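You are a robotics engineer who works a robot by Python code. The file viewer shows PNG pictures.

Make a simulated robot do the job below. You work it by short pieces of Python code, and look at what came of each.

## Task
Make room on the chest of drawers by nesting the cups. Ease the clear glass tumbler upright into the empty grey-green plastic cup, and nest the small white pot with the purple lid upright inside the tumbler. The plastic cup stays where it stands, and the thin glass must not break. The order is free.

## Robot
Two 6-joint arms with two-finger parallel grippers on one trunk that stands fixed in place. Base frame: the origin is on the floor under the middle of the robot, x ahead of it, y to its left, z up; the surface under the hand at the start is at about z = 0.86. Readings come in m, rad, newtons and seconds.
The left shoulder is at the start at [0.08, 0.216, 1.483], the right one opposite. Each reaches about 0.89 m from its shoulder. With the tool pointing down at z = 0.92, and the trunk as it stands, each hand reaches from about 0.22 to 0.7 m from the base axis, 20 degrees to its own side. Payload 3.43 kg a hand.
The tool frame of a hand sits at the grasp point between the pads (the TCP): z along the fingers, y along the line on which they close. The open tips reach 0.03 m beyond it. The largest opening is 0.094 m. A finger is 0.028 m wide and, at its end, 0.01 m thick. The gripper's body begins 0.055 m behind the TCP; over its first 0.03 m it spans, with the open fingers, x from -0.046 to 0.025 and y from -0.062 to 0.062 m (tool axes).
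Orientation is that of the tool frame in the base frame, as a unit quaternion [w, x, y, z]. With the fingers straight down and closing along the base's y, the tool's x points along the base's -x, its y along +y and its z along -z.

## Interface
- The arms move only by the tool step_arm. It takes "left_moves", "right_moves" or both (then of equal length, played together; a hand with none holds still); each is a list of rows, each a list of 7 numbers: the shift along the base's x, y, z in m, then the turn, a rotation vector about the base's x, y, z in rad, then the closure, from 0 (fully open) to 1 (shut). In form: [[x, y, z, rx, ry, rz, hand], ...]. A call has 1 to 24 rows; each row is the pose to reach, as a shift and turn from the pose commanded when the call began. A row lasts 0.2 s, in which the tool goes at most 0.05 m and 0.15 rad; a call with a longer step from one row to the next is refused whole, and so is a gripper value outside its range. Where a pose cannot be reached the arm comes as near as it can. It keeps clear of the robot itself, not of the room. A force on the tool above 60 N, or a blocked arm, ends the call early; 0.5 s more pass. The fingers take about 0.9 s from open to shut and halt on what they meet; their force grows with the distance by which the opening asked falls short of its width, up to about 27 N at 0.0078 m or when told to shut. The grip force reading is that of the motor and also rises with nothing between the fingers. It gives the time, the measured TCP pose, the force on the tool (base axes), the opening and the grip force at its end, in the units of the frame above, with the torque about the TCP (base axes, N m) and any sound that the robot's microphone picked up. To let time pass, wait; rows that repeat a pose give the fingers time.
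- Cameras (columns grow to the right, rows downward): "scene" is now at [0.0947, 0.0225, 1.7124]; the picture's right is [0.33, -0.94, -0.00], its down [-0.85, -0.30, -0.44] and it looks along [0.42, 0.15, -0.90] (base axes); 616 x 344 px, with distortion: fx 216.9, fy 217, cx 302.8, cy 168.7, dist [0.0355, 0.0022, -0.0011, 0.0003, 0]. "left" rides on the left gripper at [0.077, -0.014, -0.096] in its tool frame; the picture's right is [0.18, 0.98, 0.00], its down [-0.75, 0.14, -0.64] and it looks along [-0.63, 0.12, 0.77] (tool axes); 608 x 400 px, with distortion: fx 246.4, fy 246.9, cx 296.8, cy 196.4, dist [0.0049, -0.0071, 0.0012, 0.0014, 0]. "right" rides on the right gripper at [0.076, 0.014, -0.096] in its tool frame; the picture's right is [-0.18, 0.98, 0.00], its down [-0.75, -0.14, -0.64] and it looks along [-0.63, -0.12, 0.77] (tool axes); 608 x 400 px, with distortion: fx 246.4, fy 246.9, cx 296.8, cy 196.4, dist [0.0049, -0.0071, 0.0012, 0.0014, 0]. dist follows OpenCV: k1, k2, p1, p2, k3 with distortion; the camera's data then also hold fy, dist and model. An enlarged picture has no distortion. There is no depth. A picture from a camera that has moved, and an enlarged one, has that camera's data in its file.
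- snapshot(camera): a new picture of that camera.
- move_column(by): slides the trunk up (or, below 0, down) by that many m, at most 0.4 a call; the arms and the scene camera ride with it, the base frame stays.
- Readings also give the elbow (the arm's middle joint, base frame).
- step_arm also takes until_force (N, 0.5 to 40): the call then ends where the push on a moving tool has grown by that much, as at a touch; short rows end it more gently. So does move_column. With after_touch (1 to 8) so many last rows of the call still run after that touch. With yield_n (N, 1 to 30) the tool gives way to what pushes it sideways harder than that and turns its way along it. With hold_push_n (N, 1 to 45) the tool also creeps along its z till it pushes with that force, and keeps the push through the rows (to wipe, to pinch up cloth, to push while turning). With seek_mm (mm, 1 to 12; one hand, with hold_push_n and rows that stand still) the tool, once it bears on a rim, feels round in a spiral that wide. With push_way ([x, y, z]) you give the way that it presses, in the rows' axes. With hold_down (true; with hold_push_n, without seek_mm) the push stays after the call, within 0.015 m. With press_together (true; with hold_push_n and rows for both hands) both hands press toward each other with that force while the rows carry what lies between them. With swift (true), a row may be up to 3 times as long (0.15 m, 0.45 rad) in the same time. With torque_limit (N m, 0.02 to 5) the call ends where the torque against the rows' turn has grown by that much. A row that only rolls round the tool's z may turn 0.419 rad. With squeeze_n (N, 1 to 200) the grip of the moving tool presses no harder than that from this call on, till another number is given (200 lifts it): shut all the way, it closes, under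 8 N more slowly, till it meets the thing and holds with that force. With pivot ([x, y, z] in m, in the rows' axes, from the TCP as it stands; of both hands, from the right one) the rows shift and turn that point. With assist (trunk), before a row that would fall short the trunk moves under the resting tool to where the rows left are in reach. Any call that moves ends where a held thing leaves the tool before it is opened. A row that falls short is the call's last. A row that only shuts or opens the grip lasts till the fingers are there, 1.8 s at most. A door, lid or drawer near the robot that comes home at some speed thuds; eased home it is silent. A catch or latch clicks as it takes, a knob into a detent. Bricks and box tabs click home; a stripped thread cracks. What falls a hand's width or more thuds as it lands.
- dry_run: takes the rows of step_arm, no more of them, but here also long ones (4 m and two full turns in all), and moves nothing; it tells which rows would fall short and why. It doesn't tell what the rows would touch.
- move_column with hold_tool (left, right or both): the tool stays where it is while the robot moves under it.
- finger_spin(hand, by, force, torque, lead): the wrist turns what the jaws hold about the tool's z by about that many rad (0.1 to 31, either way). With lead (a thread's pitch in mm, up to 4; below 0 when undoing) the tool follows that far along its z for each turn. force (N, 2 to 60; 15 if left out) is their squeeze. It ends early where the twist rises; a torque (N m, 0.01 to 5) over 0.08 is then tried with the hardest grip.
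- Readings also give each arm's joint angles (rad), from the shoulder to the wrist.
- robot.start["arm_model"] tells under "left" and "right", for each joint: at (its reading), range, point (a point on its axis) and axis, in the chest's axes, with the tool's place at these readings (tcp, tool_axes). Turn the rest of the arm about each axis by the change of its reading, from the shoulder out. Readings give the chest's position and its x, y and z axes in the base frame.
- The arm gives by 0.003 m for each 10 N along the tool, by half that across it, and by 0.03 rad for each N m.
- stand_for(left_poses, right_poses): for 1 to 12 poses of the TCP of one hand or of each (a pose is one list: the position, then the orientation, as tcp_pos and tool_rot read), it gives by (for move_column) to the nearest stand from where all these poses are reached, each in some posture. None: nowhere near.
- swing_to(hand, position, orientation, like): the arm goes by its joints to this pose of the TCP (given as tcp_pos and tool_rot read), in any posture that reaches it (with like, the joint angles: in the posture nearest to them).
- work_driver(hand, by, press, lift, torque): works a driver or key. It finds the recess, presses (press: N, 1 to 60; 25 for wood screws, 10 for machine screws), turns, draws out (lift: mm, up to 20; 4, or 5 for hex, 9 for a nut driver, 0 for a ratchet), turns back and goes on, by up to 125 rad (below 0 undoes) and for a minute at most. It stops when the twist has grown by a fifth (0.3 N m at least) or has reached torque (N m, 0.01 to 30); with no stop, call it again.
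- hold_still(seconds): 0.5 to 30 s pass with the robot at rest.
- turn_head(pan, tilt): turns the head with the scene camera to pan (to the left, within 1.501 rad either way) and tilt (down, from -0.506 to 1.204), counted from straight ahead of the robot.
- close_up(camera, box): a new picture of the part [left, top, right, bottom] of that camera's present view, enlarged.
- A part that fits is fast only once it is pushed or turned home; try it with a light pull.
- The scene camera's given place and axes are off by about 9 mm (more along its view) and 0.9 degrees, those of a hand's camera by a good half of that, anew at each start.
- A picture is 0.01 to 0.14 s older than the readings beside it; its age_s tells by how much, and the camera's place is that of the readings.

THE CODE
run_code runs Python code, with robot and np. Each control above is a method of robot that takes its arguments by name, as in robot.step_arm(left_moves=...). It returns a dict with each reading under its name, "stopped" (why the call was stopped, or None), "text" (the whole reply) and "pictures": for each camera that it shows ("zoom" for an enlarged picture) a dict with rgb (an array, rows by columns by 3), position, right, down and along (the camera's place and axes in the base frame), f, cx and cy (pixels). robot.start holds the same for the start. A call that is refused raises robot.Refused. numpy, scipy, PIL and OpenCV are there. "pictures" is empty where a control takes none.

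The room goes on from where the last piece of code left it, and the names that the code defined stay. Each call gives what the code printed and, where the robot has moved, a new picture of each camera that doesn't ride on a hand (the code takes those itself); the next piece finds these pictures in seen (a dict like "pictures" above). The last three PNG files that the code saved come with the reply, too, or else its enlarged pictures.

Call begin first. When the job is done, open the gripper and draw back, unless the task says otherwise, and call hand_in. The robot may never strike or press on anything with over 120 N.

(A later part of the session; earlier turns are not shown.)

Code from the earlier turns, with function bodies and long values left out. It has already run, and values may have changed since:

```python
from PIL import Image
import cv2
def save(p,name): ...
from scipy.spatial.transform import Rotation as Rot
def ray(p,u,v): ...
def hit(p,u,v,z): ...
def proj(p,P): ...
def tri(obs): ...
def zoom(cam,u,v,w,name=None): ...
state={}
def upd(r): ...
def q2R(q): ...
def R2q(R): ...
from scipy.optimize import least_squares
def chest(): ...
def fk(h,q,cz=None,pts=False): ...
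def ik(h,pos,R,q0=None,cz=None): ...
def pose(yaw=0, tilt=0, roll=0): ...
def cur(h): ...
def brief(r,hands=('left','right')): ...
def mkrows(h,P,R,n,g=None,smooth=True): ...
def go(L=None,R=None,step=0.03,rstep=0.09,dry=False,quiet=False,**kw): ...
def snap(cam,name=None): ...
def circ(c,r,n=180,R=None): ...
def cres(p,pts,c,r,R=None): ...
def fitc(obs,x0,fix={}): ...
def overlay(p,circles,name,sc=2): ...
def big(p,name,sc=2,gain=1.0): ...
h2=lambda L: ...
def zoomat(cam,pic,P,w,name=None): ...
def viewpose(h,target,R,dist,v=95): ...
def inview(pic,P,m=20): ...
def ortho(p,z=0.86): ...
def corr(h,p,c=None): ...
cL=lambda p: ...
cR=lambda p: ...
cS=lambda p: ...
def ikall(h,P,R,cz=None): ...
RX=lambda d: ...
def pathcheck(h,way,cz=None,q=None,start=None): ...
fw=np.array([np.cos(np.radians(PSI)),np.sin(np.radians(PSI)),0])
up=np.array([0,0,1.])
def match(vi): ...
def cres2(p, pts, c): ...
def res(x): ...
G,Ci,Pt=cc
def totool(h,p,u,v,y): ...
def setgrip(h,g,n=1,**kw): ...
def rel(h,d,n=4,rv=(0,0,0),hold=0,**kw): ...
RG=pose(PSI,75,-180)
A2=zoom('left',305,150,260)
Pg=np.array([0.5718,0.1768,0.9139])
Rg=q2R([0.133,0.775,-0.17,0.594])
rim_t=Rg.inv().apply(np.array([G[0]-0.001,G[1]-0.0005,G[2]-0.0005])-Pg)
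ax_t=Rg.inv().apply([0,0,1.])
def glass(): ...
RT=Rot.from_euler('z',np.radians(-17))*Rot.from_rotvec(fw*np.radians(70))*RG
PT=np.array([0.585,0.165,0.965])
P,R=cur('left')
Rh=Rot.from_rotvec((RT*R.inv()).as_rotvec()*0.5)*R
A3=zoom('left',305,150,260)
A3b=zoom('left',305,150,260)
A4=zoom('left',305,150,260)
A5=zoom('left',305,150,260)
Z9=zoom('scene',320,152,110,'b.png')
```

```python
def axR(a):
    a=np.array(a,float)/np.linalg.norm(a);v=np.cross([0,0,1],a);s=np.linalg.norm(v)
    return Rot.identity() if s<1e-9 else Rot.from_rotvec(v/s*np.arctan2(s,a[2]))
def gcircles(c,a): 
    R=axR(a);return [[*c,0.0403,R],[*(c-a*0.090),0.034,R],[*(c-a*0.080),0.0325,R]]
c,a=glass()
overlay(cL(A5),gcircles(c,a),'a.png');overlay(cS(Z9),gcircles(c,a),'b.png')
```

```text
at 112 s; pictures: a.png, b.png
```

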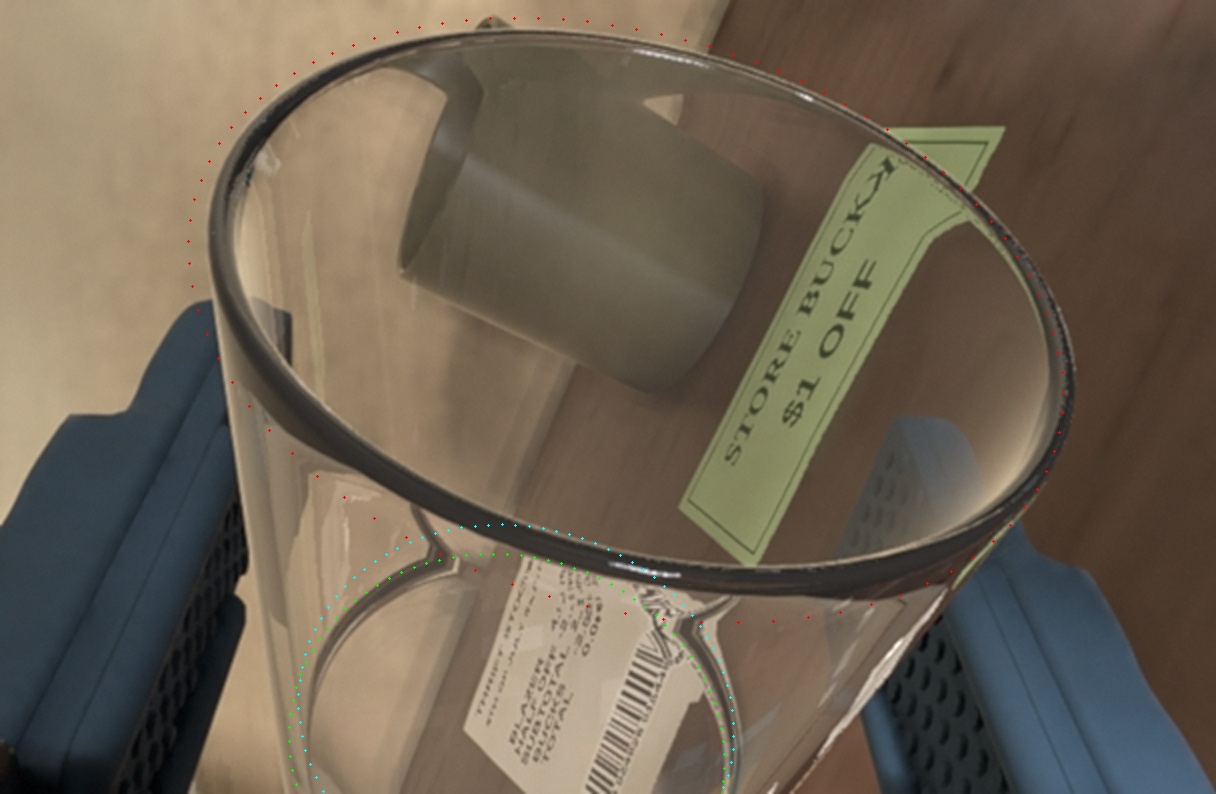

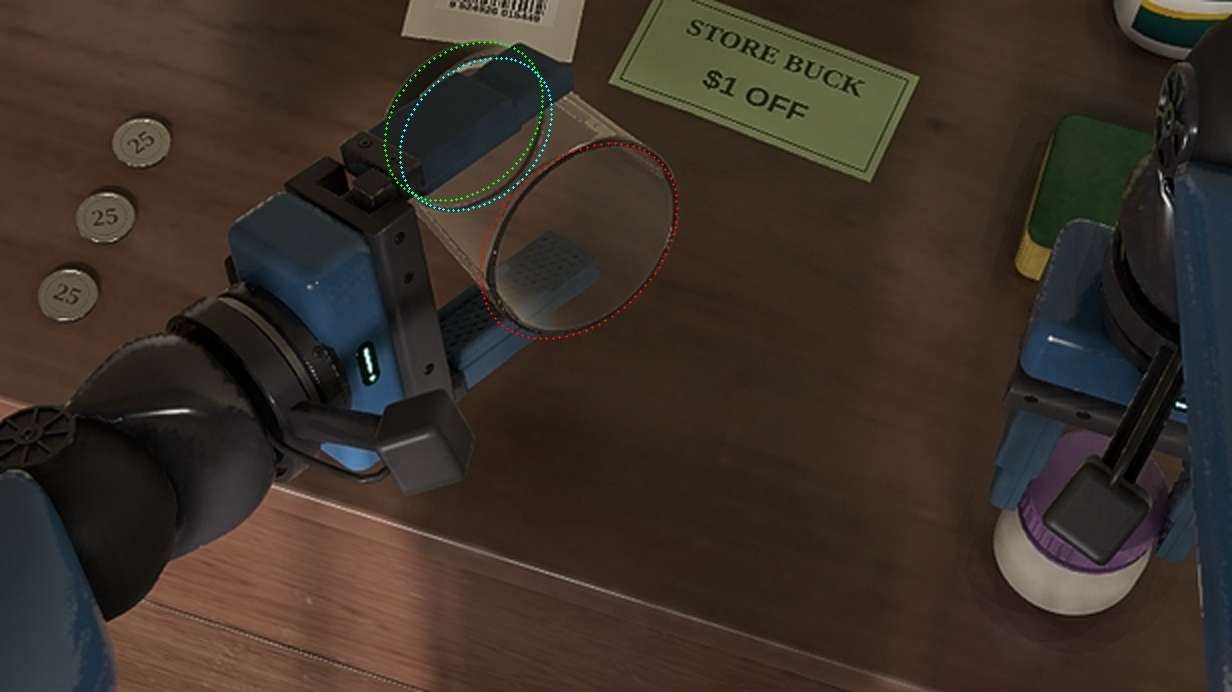

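```python
def cres3(p,pts,c,a,r):
    pts=np.array(pts,float);f=p['f']
    w=np.outer((pts[:,0]-p['cx'])/f,p['right'])+np.outer((pts[:,1]-p['cy'])/f,p['down'])+p['along']
    w/=np.linalg.norm(w,axis=1)[:,None]
    X=p['position']+w*(((c-p['position'])@a)/(w@a))[:,None]
    d=X-c;rr=np.linalg.norm(d,axis=1);n=d/rr[:,None];t=np.cross(a,n)
    m=np.cross(t,w);m/=np.linalg.norm(m,axis=1)[:,None]
    return (rr-r)*np.abs((m*n).sum(1))
def fit3(ob,c,a,r,pc=0.01,pa=0.2):
    def un(x): return c+x[:3],Rot.from_rotvec(x[3:]).apply(a)
    def f(x):
        cc,aa=un(x);return np.r_[np.concatenate([cres3(p,pts,cc,aa,r) for p,pts in ob])/0.0004,x[:3]/pc,x[3:]/pa]
    s=least_squares(f,np.zeros(6),x_scale=[.001]*3+[.02]*3)
    cc,aa=un(s.x);print('shift mm',(s.x[:3]*1000).round(1),'turn deg',np.degrees(s.x[3:]).round(1),'rms',np.sqrt(np.mean(s.fun**2)).round(2))
    return cc,aa
rimA5=h2([(208,240),(222,170),(270,103),(360,52),(450,31),(530,28),(640,38),(750,68),(870,120),(970,190),(1045,275),(1075,375),(1055,470),(1000,540),(900,585),(780,597),(660,588),(540,560),(430,515),(330,455),(245,360)])
rimZ9=h2([(487,270),(500,215),(540,170),(580,146),(620,138),(658,155),(677,205),(665,260),(625,305),(580,330),(540,333),(502,312)])
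c1,a1=fit3([(cL(A5),rimA5)],c,a,0.0403)
c2,a2=fit3([(cL(A5),rimA5),(cS(Z9),rimZ9)],c,a,0.0403)
print(c,a,c2,a2)
P,R=cur('left');rim_t=R.inv().apply(c2-P);ax_t=R.inv().apply(a2);print(rim_t,ax_t)
def Rins(a,turn=0):
    z=-np.array(a);z=Rot.from_euler('z',np.radians(turn)).apply(z)
    x=up-z*(up@z);x/=np.linalg.norm(x);return Rot.from_matrix(np.c_[x,np.cross(z,x),z])
c,a=glass();hd=np.degrees(np.arctan2(-a[1],-a[0]));print(hd)
wayR=[([0.555,-0.07,0.985],pose(0,0,0)),([0.52,-0.04,1.01],pose(hd,35,90)),(c+0.14*a,Rins(a))]
pathcheck('right',wayR+[(c+0.03*a,Rins(a))])
```

```text
shift mm [ 0.2 -1.1 -1.1] turn deg [0.4 0.7 2.2] rms 0.4
shift mm [ 2.5 -1.1 -1.4] turn deg [-0.2  0.8  1.2] rms 1.45
[0.5691 0.1332 0.978 ] [-0.6334 -0.6939  0.3425] [0.5716 0.1322 0.9766] [-0.6142 -0.7059  0.3528]
[0.0382 0.001  0.0034] [ 0.9714 -0.0069 -0.2374]
48.97268796695227
[ 0.555 -0.07   0.985] q [-0.3   0.41  0.    1.35  0.   -1.76  0.3 ] maxstep 0.01 err 0.0000 elbow [ 0.25 -0.16  1.17] wrist [ 0.56 -0.07  1.19]
[ 0.52 -0.04  1.01] q [-0.24  0.06  0.    1.8   0.35 -1.35  0.96] maxstep 0.06 err 0.0000 elbow [ 0.14 -0.2   1.12] wrist [ 0.44 -0.13  1.18]
[0.486 0.033 1.026] q [-0.36 -0.16  0.    1.78  0.85 -0.64  2.21] maxstep 0.13 err 0.0000 elbow [ 0.06 -0.22  1.12] wrist [ 0.36 -0.11  1.1 ]
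[0.553 0.111 0.987] q [-0.48  0.12  0.    1.35  0.91 -0.45  2.15] maxstep 0.04 err 0.0000 elbow [ 0.15 -0.18  1.13] wrist [ 0.43 -0.03  1.06]
at 112 s; pictures: none, as the robot has not moved
```

```python
for P,R in wayR:
    r=go(R=(P,R),step=0.012,rstep=0.07,quiet=True)
    if r['stopped']:break
r=upd(robot.hold_still(seconds=1));brief(r)
def pot():
    P,R=cur('right');return P+R.apply(pot_t),R.apply(pax_t)
pot_t=np.array([0.001,0,0.020]);pax_t=np.array([0,0,-1.])
def pcircles(c,a):
    R=axR(a);return [[*c,0.025,R],[*(c-a*0.048),0.027,R],[*(c-a*0.030),0.028,R]]
R10=snap('right');L10=snap('left');Z10=zoom('scene',325,165,110)
c,a=glass();pc,pa=pot()
overlay(cR(R10),gcircles(c,a)[:1]+pcircles(pc,pa),'a.png');overlay(cL(L10),gcircles(c,a)[:1]+pcircles(pc,pa),'b.png');overlay(cS(Z10),gcircles(c,a)[:1]+pcircles(pc,pa),'c.png')
```

```text
t=122.1 stopped=None
 left p=[0.5849, 0.1663, 0.9651] q=[-0.242, 0.481, -0.56, 0.629] F=[0.4, 0.6, -2.9] T=[-0.02, 0.07, 0.01] w=0.0782 gf=5.4
 right p=[0.4859, 0.032, 1.0247] q=[-0.237, 0.749, 0.344, 0.515] F=[0.7, 0.0, -1.2] T=[-0.03, -0.01, 0.0] w=0.0504 gf=15.6
Traceback (most recent call last):
  File "code36", line 13, in <module>
    overlay(cR(R10),gcircles(c,a)[:1]+pcircles(pc,pa),'a.png');overlay(cL(L10),gcircles(c,a)[:1]+pcircles(pc,pa),'b.png');overlay(cS(Z10),gcircles(c,a)[:1]+pcircles(pc,pa),'c.png')
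                                                               ~~~~~~~^^^^^^^^^^^^^^^^^^^^^^^^^^^^^^^^^^^^^^^^^^^^^^^^^^^
  File "code9", line 29, in overlay
    cv2.circle(im,(int(round((q[0]+.5)*sc-.5)),int(round((q[1]+.5)*sc-.5))),1,[(255,0,0),(0,255,0),(0,255,255),(255,255,0),(255,0,255)][k%5],-1)
    ~~~~~~~~~~^^^^^^^^^^^^^^^^^^^^^^^^^^^^^^^^^^^^^^^^^^^^^^^^^^^^^^^^^^^^^^^^^^^^^^^^^^^^^^^^^^^^^^^^^^^^^^^^^^^^^^^^^^^^^^^^^^^^^^^^^^^^^^^^^^
cv2.error: OpenCV(4.12.0) :-1: error: (-5:Bad argument) in function 'circle'
> Overload resolution failed:
>  - Can't parse 'center'. Sequence item with index 1 has a wrong type
>  - Can't parse 'center'. Sequence item with index 1 has a wrong type
at 122 s; pictures: scene, a.png
```

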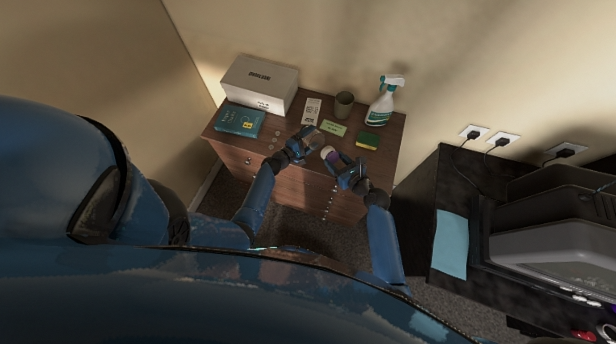

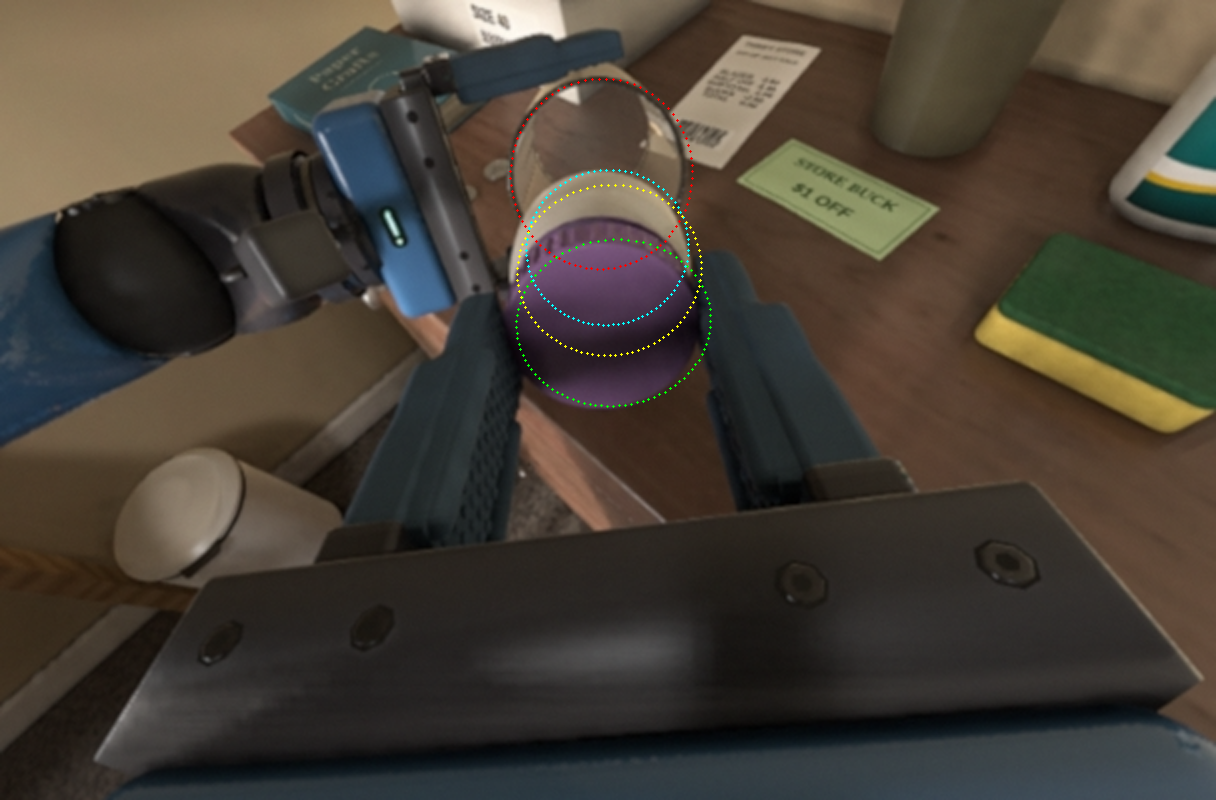

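```python
def overlay(p,circles,name,sc=2):
    im=cv2.resize(p['rgb'],None,fx=sc,fy=sc,interpolation=cv2.INTER_CUBIC).copy()
    for k,c in enumerate(circles):
        R=c[4] if len(c)>4 else None
        X=circ(c[:3],c[3],90,R);X=X[(X-p['position'])@p['along']>0.02]
        if not len(X):continue
        for q in proj(p,X):
            if np.abs(q).max()<3000: cv2.circle(im,(int(round((q[0]+.5)*sc-.5)),int(round((q[1]+.5)*sc-.5))),1,[(255,0,0),(0,255,0),(0,255,255),(255,255,0),(255,0,255)][k%5],-1)
    Image.fromarray(im).save(name)
c,a=glass()
go(R=(c+0.078*a,Rins(a)),step=0.006,until_force=3)
def look3():
    c,a=glass();pc,pa=pot();CC=gcircles(c,a)[:1]+pcircles(pc,pa)
    a_=zoom('right',300,125,260);b_=snap('left');c_=zoom('scene',317,152,80)
    overlay(cR(a_),CC,'a.png');overlay(cL(b_),CC,'b.png');overlay(cS(c_),CC,'c.png')
    print('pot base rel. to rim centre (along, up, side)',[(round(1000*float((pc-pa*0.05-c)@v),1)) for v in (a,Rins(a).as_matrix()[:,0],Rins(a).as_matrix()[:,1])])
    return a_,b_,c_
v11=look3()
```

```text
t=125.2 stopped=None
 right p=[0.5227, 0.0777, 1.005] q=[-0.233, 0.748, 0.34, 0.52] F=[-1.1, 1.0, -0.7] T=[-0.03, -0.03, 0.01] w=0.0504 gf=16.1
 TEXT: right joints allow a turn about the tool's z of: [0.698, -5.236]
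pot base rel. to rim centre (along, up, side) [8.5, 1.9, -0.7]
at 125 s; pictures: scene, a.png, b.png, c.png
```

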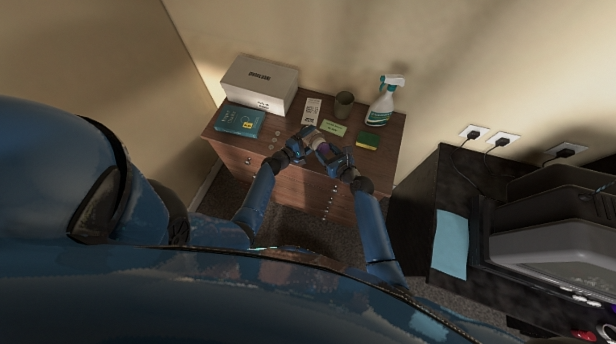

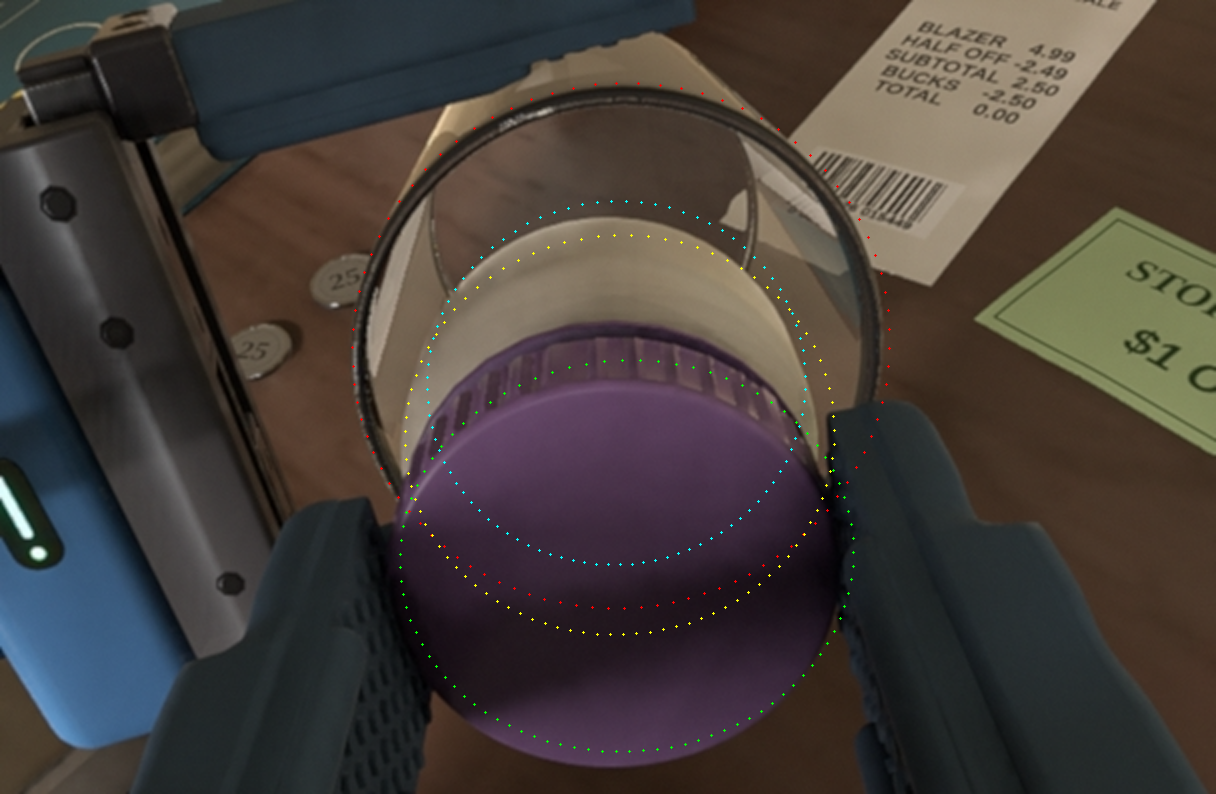

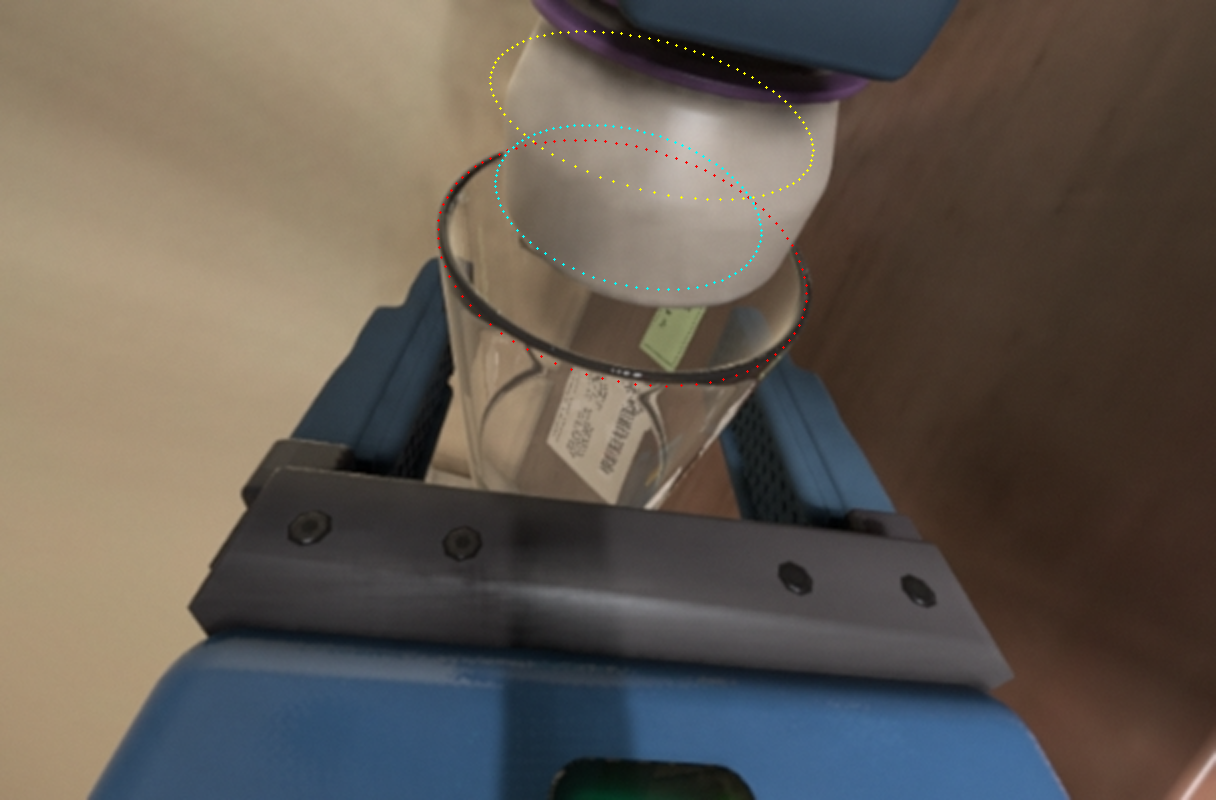

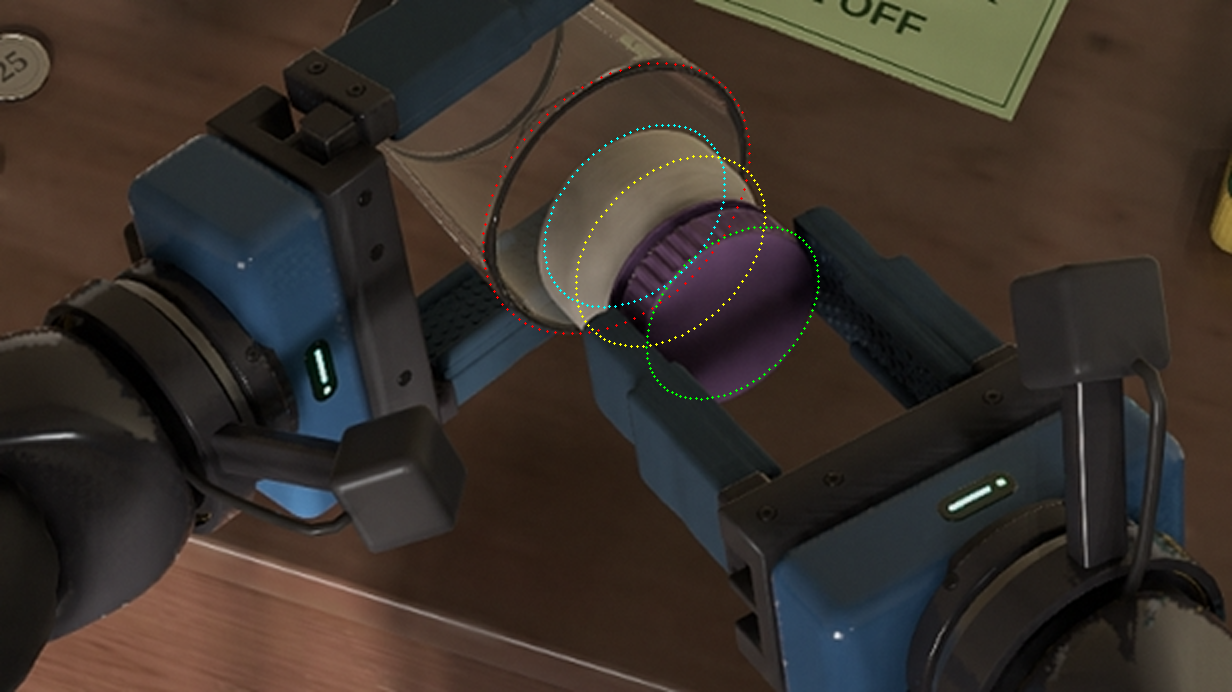

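```python
pot_t=np.array([-0.002,0,0.0205])
c,a=glass()
rel('right',-a*0.046,12,until_force=2.5)
v12=look3()
```

```text
t=128.0 stopped=None
 right p=[0.5507, 0.1094, 0.9865] q=[-0.234, 0.748, 0.34, 0.519] F=[-0.9, -0.6, 0.3] T=[0.0, 0.01, 0.02] w=0.0504 gf=15.8
 TEXT: right joints allow a turn about the tool's z of: [0.873, -5.061]
pot base rel. to rim centre (along, up, side) [-37.9, -3.4, -0.6]
at 128 s; pictures: scene, a.png, b.png, c.png
```

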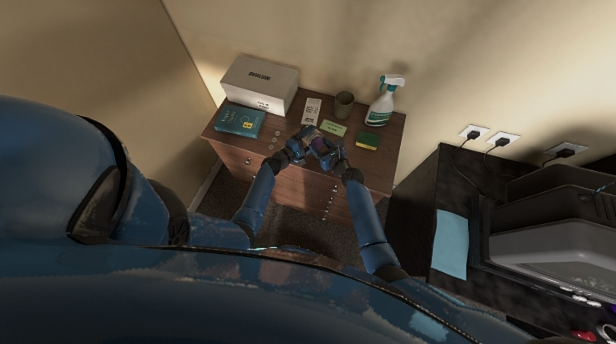

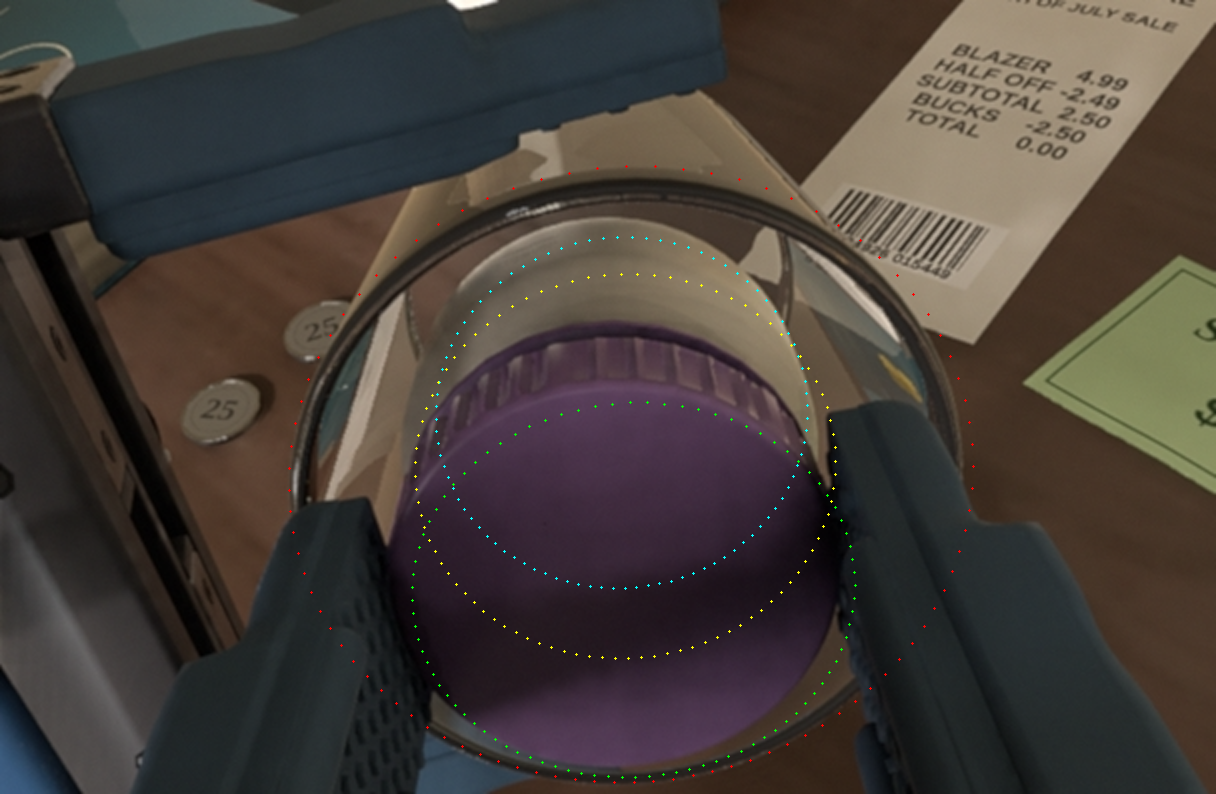

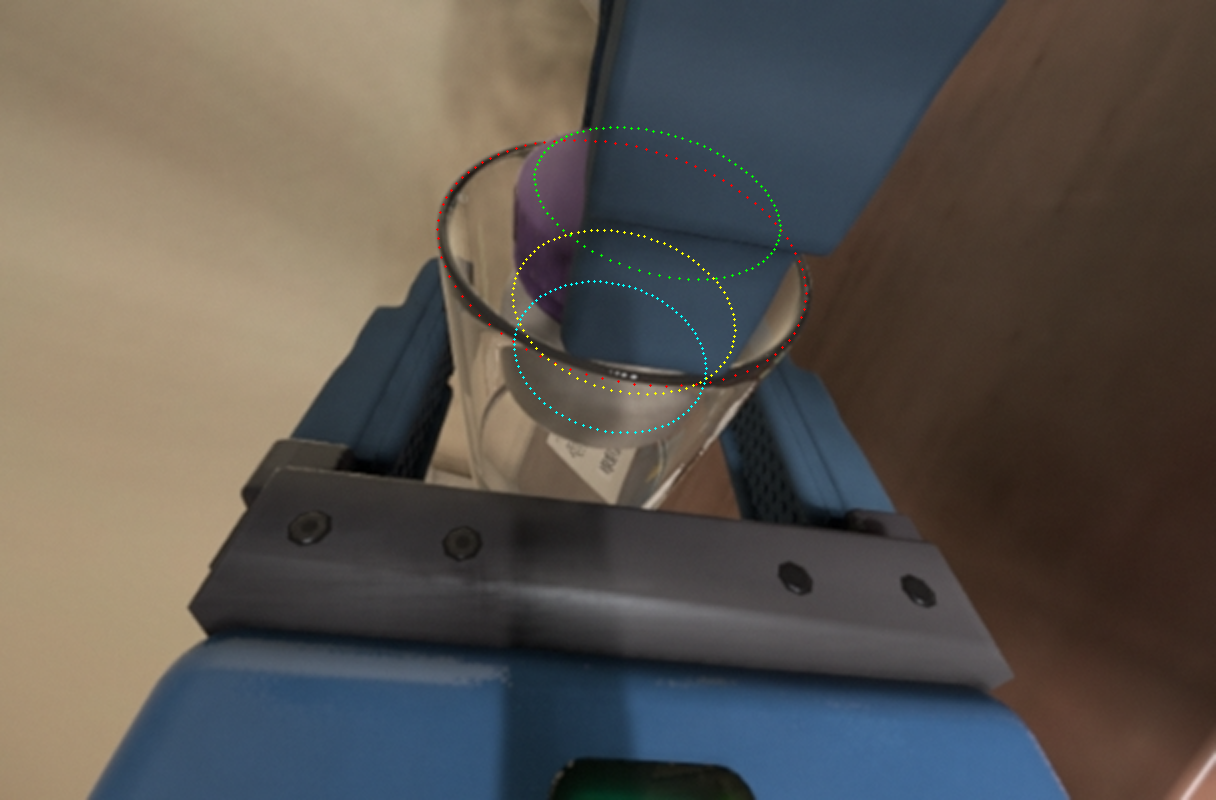

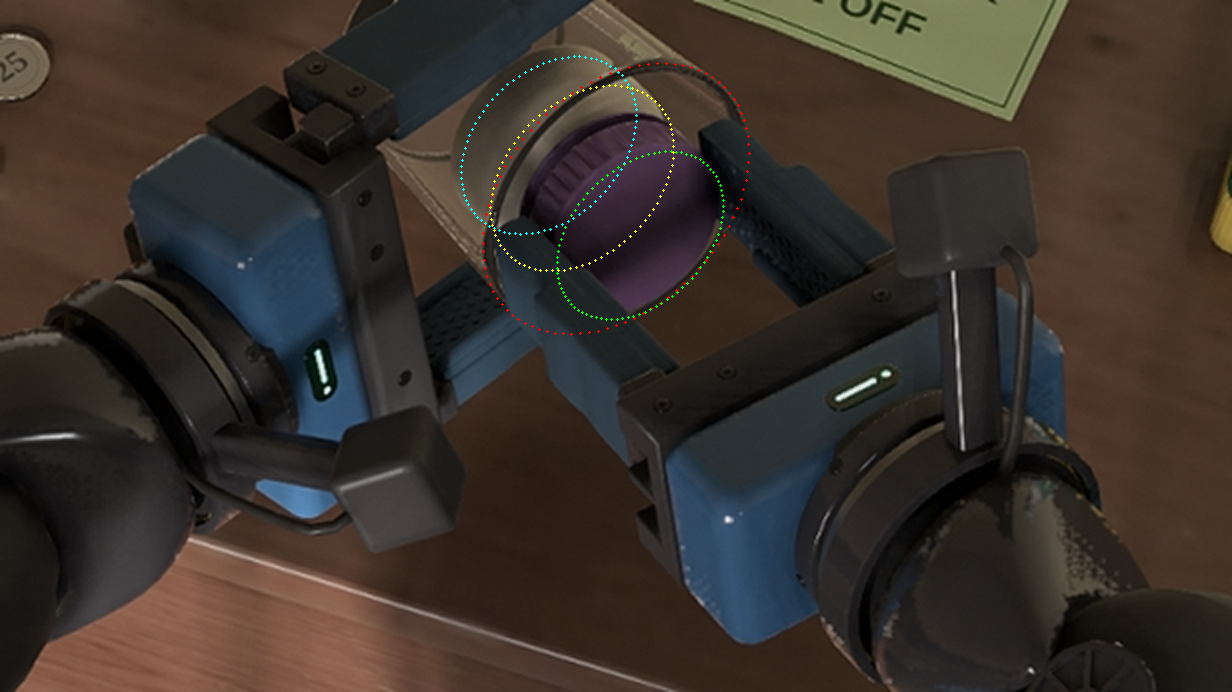

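```python
pot_t=np.array([-0.0005,0,0.021])
c,a=glass();upv=Rins(a).as_matrix()[:,0]
rel('right',a*0.0035,3)
rel('right',-upv*0.0045,5,until_force=2)
r=upd(robot.hold_still(seconds=1));brief(r)
a_=zoom('right',300,140,260,'a.png');b_=zoom('left',310,150,240,'b.png');c_=zoom('scene',317,152,80,'c.png')
```

```text
t=128.9 stopped=None
 right p=[0.5494, 0.1073, 0.9891] q=[-0.234, 0.748, 0.341, 0.519] F=[-0.7, -0.5, 0.2] T=[-0.01, 0.02, 0.02] w=0.0504 gf=15.6
 TEXT: right joints allow a turn about the tool's z of: [0.873, -5.061]
t=130.3 stopped=None
 right p=[0.5486, 0.1069, 0.9853] q=[-0.234, 0.748, 0.34, 0.52] F=[-0.6, -0.4, -0.7] T=[-0.01, 0.02, 0.0] w=0.0504 gf=16.4
 TEXT: right joints allow a turn about the tool's z of: [0.873, -5.061]
t=131.3 stopped=None
 left p=[0.5849, 0.1663, 0.9651] q=[-0.242, 0.481, -0.56, 0.629] F=[-0.5, -0.7, -2.0] T=[-0.01, 0.08, -0.02] w=0.0782 gf=5.6
 right p=[0.5485, 0.1068, 0.9852] q=[-0.233, 0.749, 0.34, 0.519] F=[0.8, -0.7, -0.3] T=[-0.01, 0.02, -0.03] w=0.0504 gf=16.2
at 131 s; pictures: scene, a.png, b.png, c.png
```

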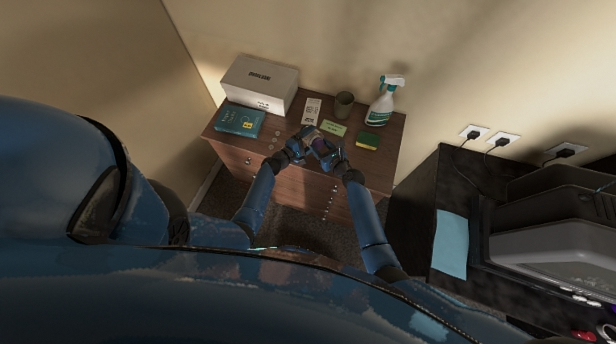

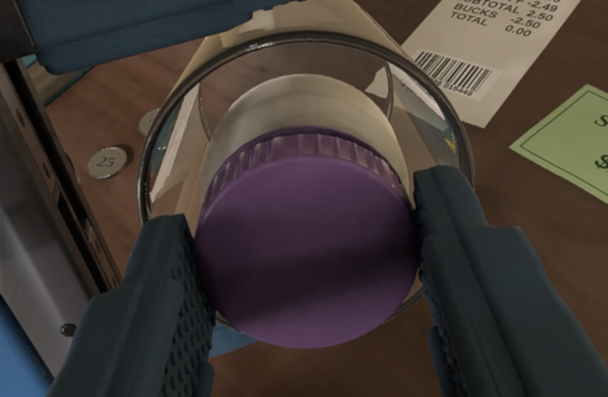

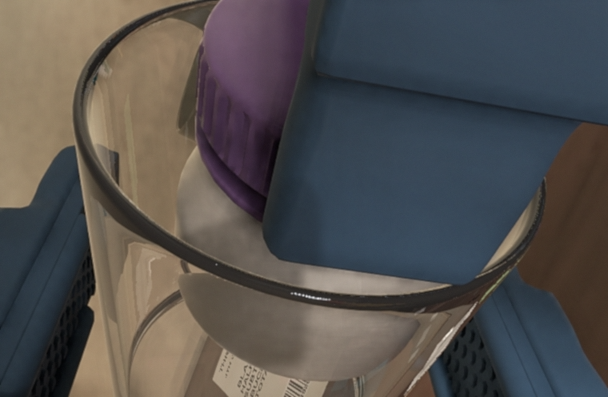

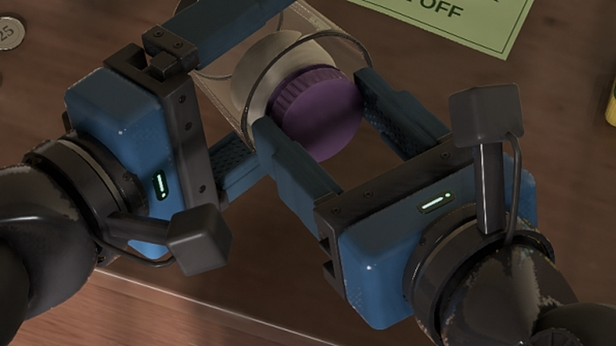

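```python
setgrip('right',0.40,n=1)
r=upd(robot.hold_still(seconds=1));brief(r)
a_=zoom('right',300,140,260,'a.png');b_=zoom('left',310,150,240,'b.png');c_=zoom('scene',317,152,80,'c.png')
```

```text
t=132.1 stopped=None
 right p=[0.5491, 0.107, 0.9858] q=[-0.233, 0.749, 0.34, 0.519] F=[0.5, 0.3, 0.6] T=[-0.02, 0.0, 0.02] w=0.0564 gf=0.1
 TEXT: right joints allow a turn about the tool's z of: [0.873, -5.061]
t=133.1 stopped=None
 left p=[0.5849, 0.1663, 0.9651] q=[-0.242, 0.481, -0.56, 0.629] F=[-1.3, -0.8, -3.2] T=[0.01, 0.06, -0.01] w=0.0782 gf=5.3
 right p=[0.549, 0.1069, 0.9857] q=[-0.233, 0.749, 0.34, 0.519] F=[-0.6, -0.4, -0.8] T=[0.0, 0.01, 0.0] w=0.0564 gf=0.0
at 133 s; pictures: scene, a.png, b.png, c.png
```

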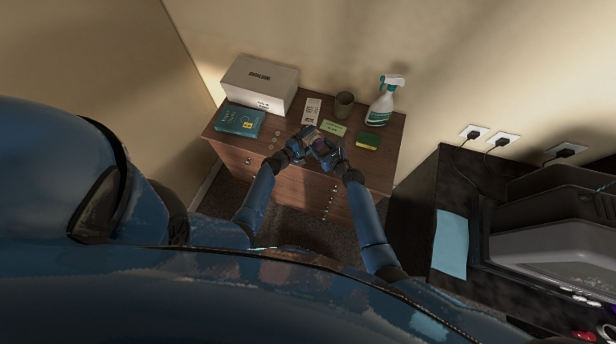

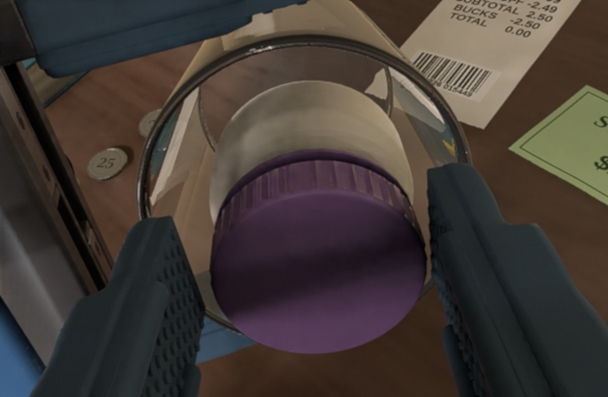

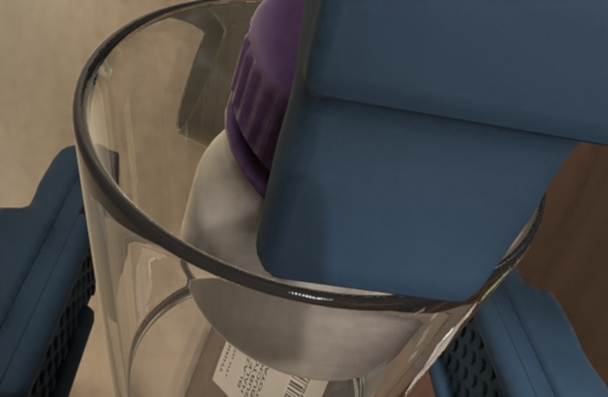

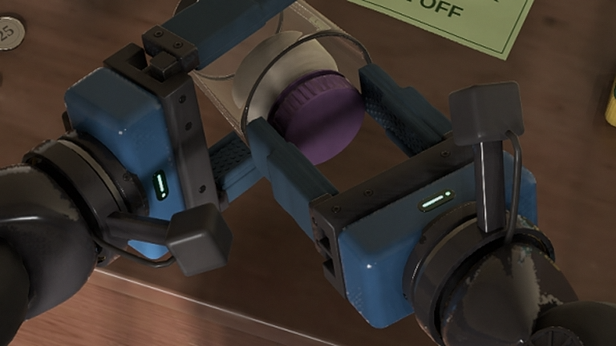

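```python
c,a=glass()
rel('right',a*0.022,5)
setgrip('right',1.0,n=1,squeeze_n=10)
Rp=Rins(a,12);zt=Rp.as_matrix()[:,2]
def tipto(depth): return c-a*depth-upv*0.006-zt*0.028
pathcheck('right',[(tipto(-0.022),Rp),(tipto(0.03),Rp)])
go(R=(tipto(-0.022),Rp),step=0.004,rstep=0.04)
a_=zoom('right',300,140,260,'a.png');b_=zoom('left',310,150,240,'b.png');c_=zoom('scene',317,152,80,'c.png')
```

```text
t=134.5 stopped=None
 right p=[0.5353, 0.0914, 0.9936] q=[-0.233, 0.749, 0.34, 0.519] F=[-0.5, 0.3, 0.4] T=[0.0, 0.03, -0.03] w=0.0564 gf=0.0
 TEXT: right joints allow a turn about the tool's z of: [0.698, -5.061]
t=138.5 stopped=None
 right p=[0.5353, 0.091, 0.9936] q=[-0.232, 0.749, 0.339, 0.52] F=[-0.5, 0.6, 0.2] T=[-0.02, 0.0, 0.01] w=0.0 gf=0.0
 TEXT: right joints allow a turn about the tool's z of: [0.698, -5.061]
[0.544 0.092 0.989] q [-0.36  0.13  0.    1.34  1.14 -0.73  1.84] maxstep 0.04 err 0.0000 elbow [ 0.16 -0.19  1.13] wrist [ 0.45 -0.08  1.06]
[0.576 0.129 0.97 ] q [-0.41  0.29  0.    1.07  1.25 -0.64  1.7 ] maxstep 0.03 err 0.0000 elbow [ 0.21 -0.16  1.15] wrist [ 0.48 -0.04  1.04]
t=140.2 stopped=None
 right p=[0.5426, 0.092, 0.9885] q=[-0.293, 0.707, 0.418, 0.49] F=[0.2, 0.0, -1.0] T=[-0.02, 0.01, 0.01] w=0.0 gf=0.1
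 TEXT: right joints allow a turn about the tool's z of: [1.047, -4.712]
at 140 s; pictures: scene, a.png, b.png, c.png
```

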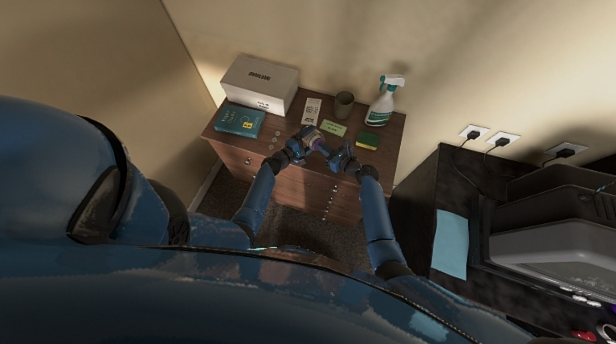

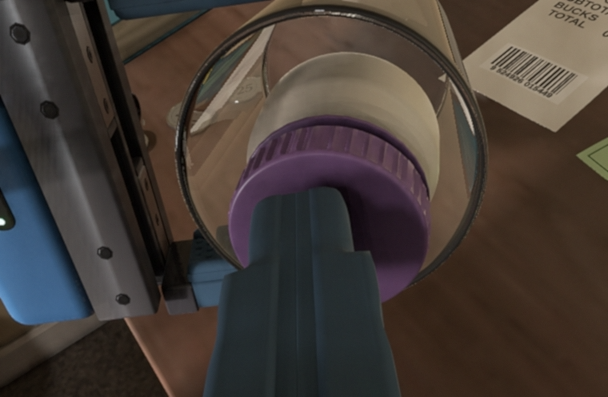

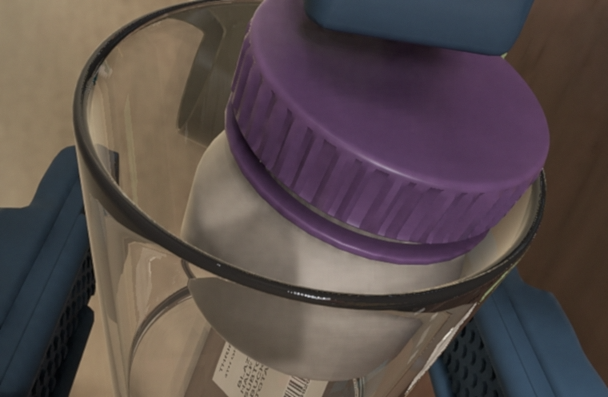

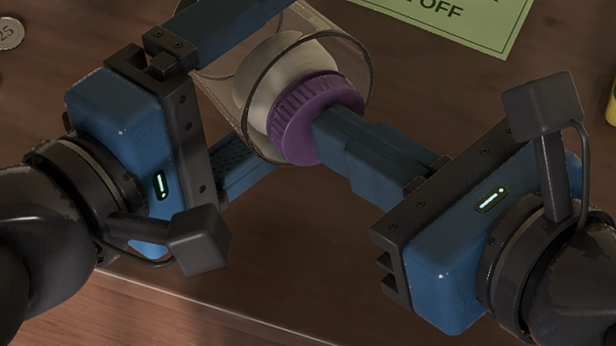

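```python
rel('right',-a*0.028,18,until_force=2.5)
print(state['left_contact_force'],state['left_grip_width'])
a_=zoom('right',300,140,260,'a.png');b_=zoom('left',310,150,240,'b.png');c_=zoom('scene',317,152,80,'c.png')
```

```text
t=144.8 stopped=None
 right p=[0.5602, 0.1114, 0.9777] q=[-0.293, 0.706, 0.418, 0.49] F=[0.0, -0.1, 0.0] T=[0.0, 0.0, 0.01] w=0.0 gf=0.1
 TEXT: right joints allow a turn about the tool's z of: [1.222, -4.712]
[0.8, 0.7, -2.4] 0.0782
at 145 s; pictures: scene, a.png, b.png, c.png
```

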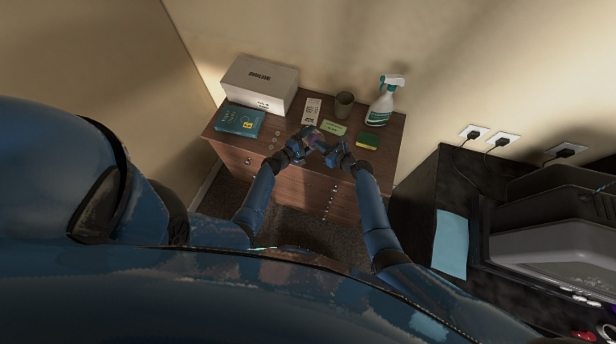

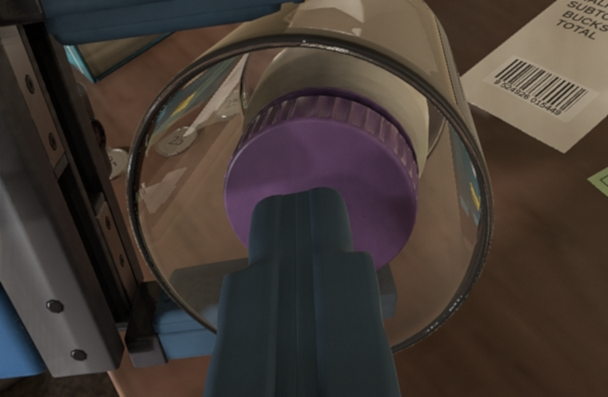

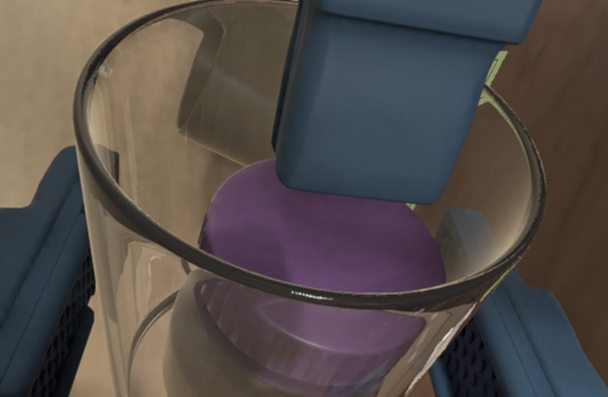

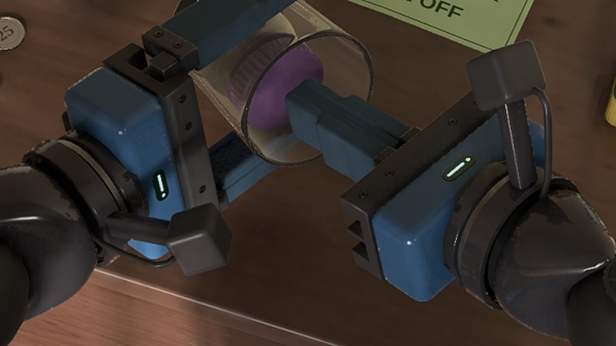

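```python
lid=[(224,188),(234,152),(270,126),(315,118),(365,132),(403,165),(417,205),(405,246),(380,268),(238,232)]
lidL=[(201,243),(215,198),(245,168),(272,159),(425,222),(443,262)]
pc,pa=fit3([(cR(a_),lid),(cL(b_),lidL)],c-a*0.028-upv*0.007,a,0.025,0.02,0.1)
print('lid depth',(c-pc)@a,'up',(pc-c)@upv,np.degrees(np.arccos(pa@a)))
rel('right',a*0.05,8)
b_=zoom('left',310,170,260,'b.png');c_=zoom('scene',315,148,60,'c.png');a_=zoom('right',300,120,220,'a.png')
```

```text
shift mm [-4.3  0.6  0.3] turn deg [ 0.5 -0.9 -0.9] rms 1.17
lid depth 0.025657992369209338 up -0.0075751715117205335 1.3456720906426654
t=146.6 stopped=None
 right p=[0.529, 0.0763, 0.9962] q=[-0.293, 0.707, 0.417, 0.491] F=[0.5, -1.3, 0.2] T=[-0.03, -0.01, 0.01] w=0.0 gf=0.0
 TEXT: right joints allow a turn about the tool's z of: [1.047, -4.887]
at 147 s; pictures: scene, b.png, c.png, a.png
```

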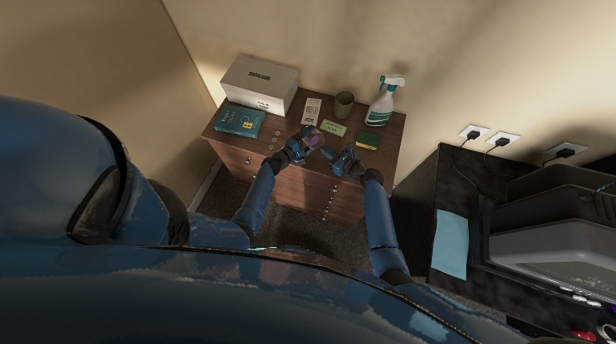

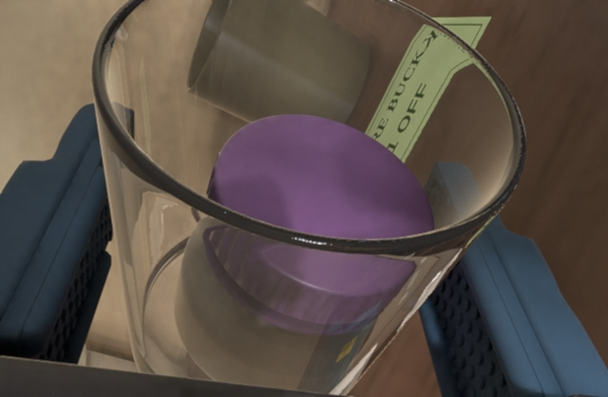

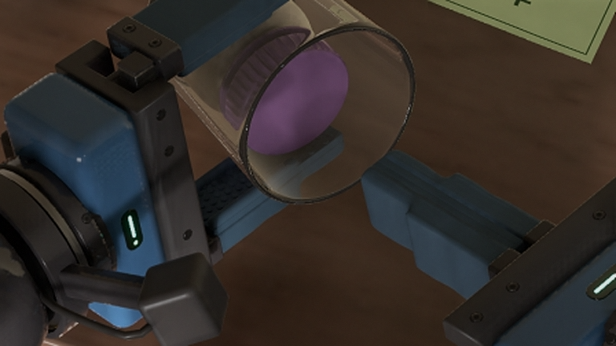

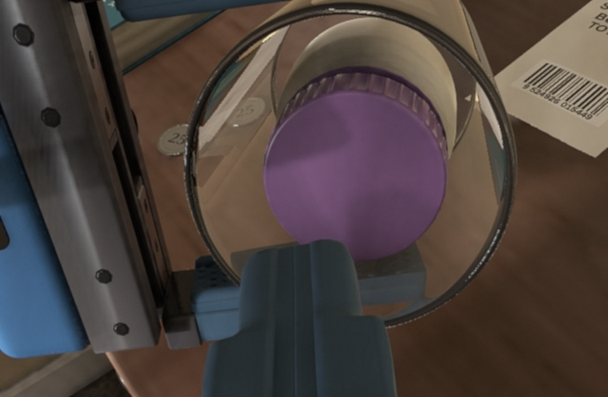

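```python
go(R=([0.50,-0.02,1.02],pose(65,65,180)),step=0.015,rstep=0.06)
P,R=cur('left');Rh=Rot.from_rotvec((RG*R.inv()).as_rotvec()*0.5)*R
go(L=([0.58,0.17,0.955],Rh),rstep=0.035)
A6=zoom('left',305,150,260)
go(L=([0.573,0.177,0.935],RG),rstep=0.035)
upd(robot.hold_still(seconds=1))
A7=zoom('left',305,150,260)
Image.fromarray(np.vstack([np.hstack([A2['rgb'],A5['rgb']]),np.hstack([A6['rgb'],A7['rgb']])])).save('a.png')
s=snap('right');c,a=glass();Rz7=zoomat('right',cR(s),c-a*0.045,230);overlay(cR(Rz7),gcircles(c,a),'b.png');print(c,a)
```

```text
t=148.5 stopped=None
 right p=[0.501, -0.0198, 1.0197] q=[-0.286, 0.713, 0.453, 0.452] F=[0.2, 0.7, -0.3] T=[0.0, -0.01, 0.01] w=0.0 gf=0.1
 TEXT: right joints allow a turn about the tool's z of: [1.047, -4.887]
t=152.3 stopped=None
 left p=[0.5789, 0.1694, 0.9544] q=[-0.061, 0.661, -0.386, 0.641] F=[0.3, -0.4, -2.3] T=[0.01, 0.03, 0.01] w=0.0782 gf=5.3
 TEXT: left joints allow a turn about the tool's z of: [3.665, -2.269]
t=156.2 stopped=None
 left p=[0.5733, 0.1775, 0.9351] q=[0.132, 0.773, -0.169, 0.597] F=[0.0, 0.4, -2.3] T=[0.02, 0.03, -0.03] w=0.0782 gf=5.9
 TEXT: left joints allow a turn about the tool's z of: [4.363, -1.571]
[0.5846 0.171  0.9713] [0.0191 0.0007 0.9998]
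at 157 s; pictures: scene, a.png, b.png
```

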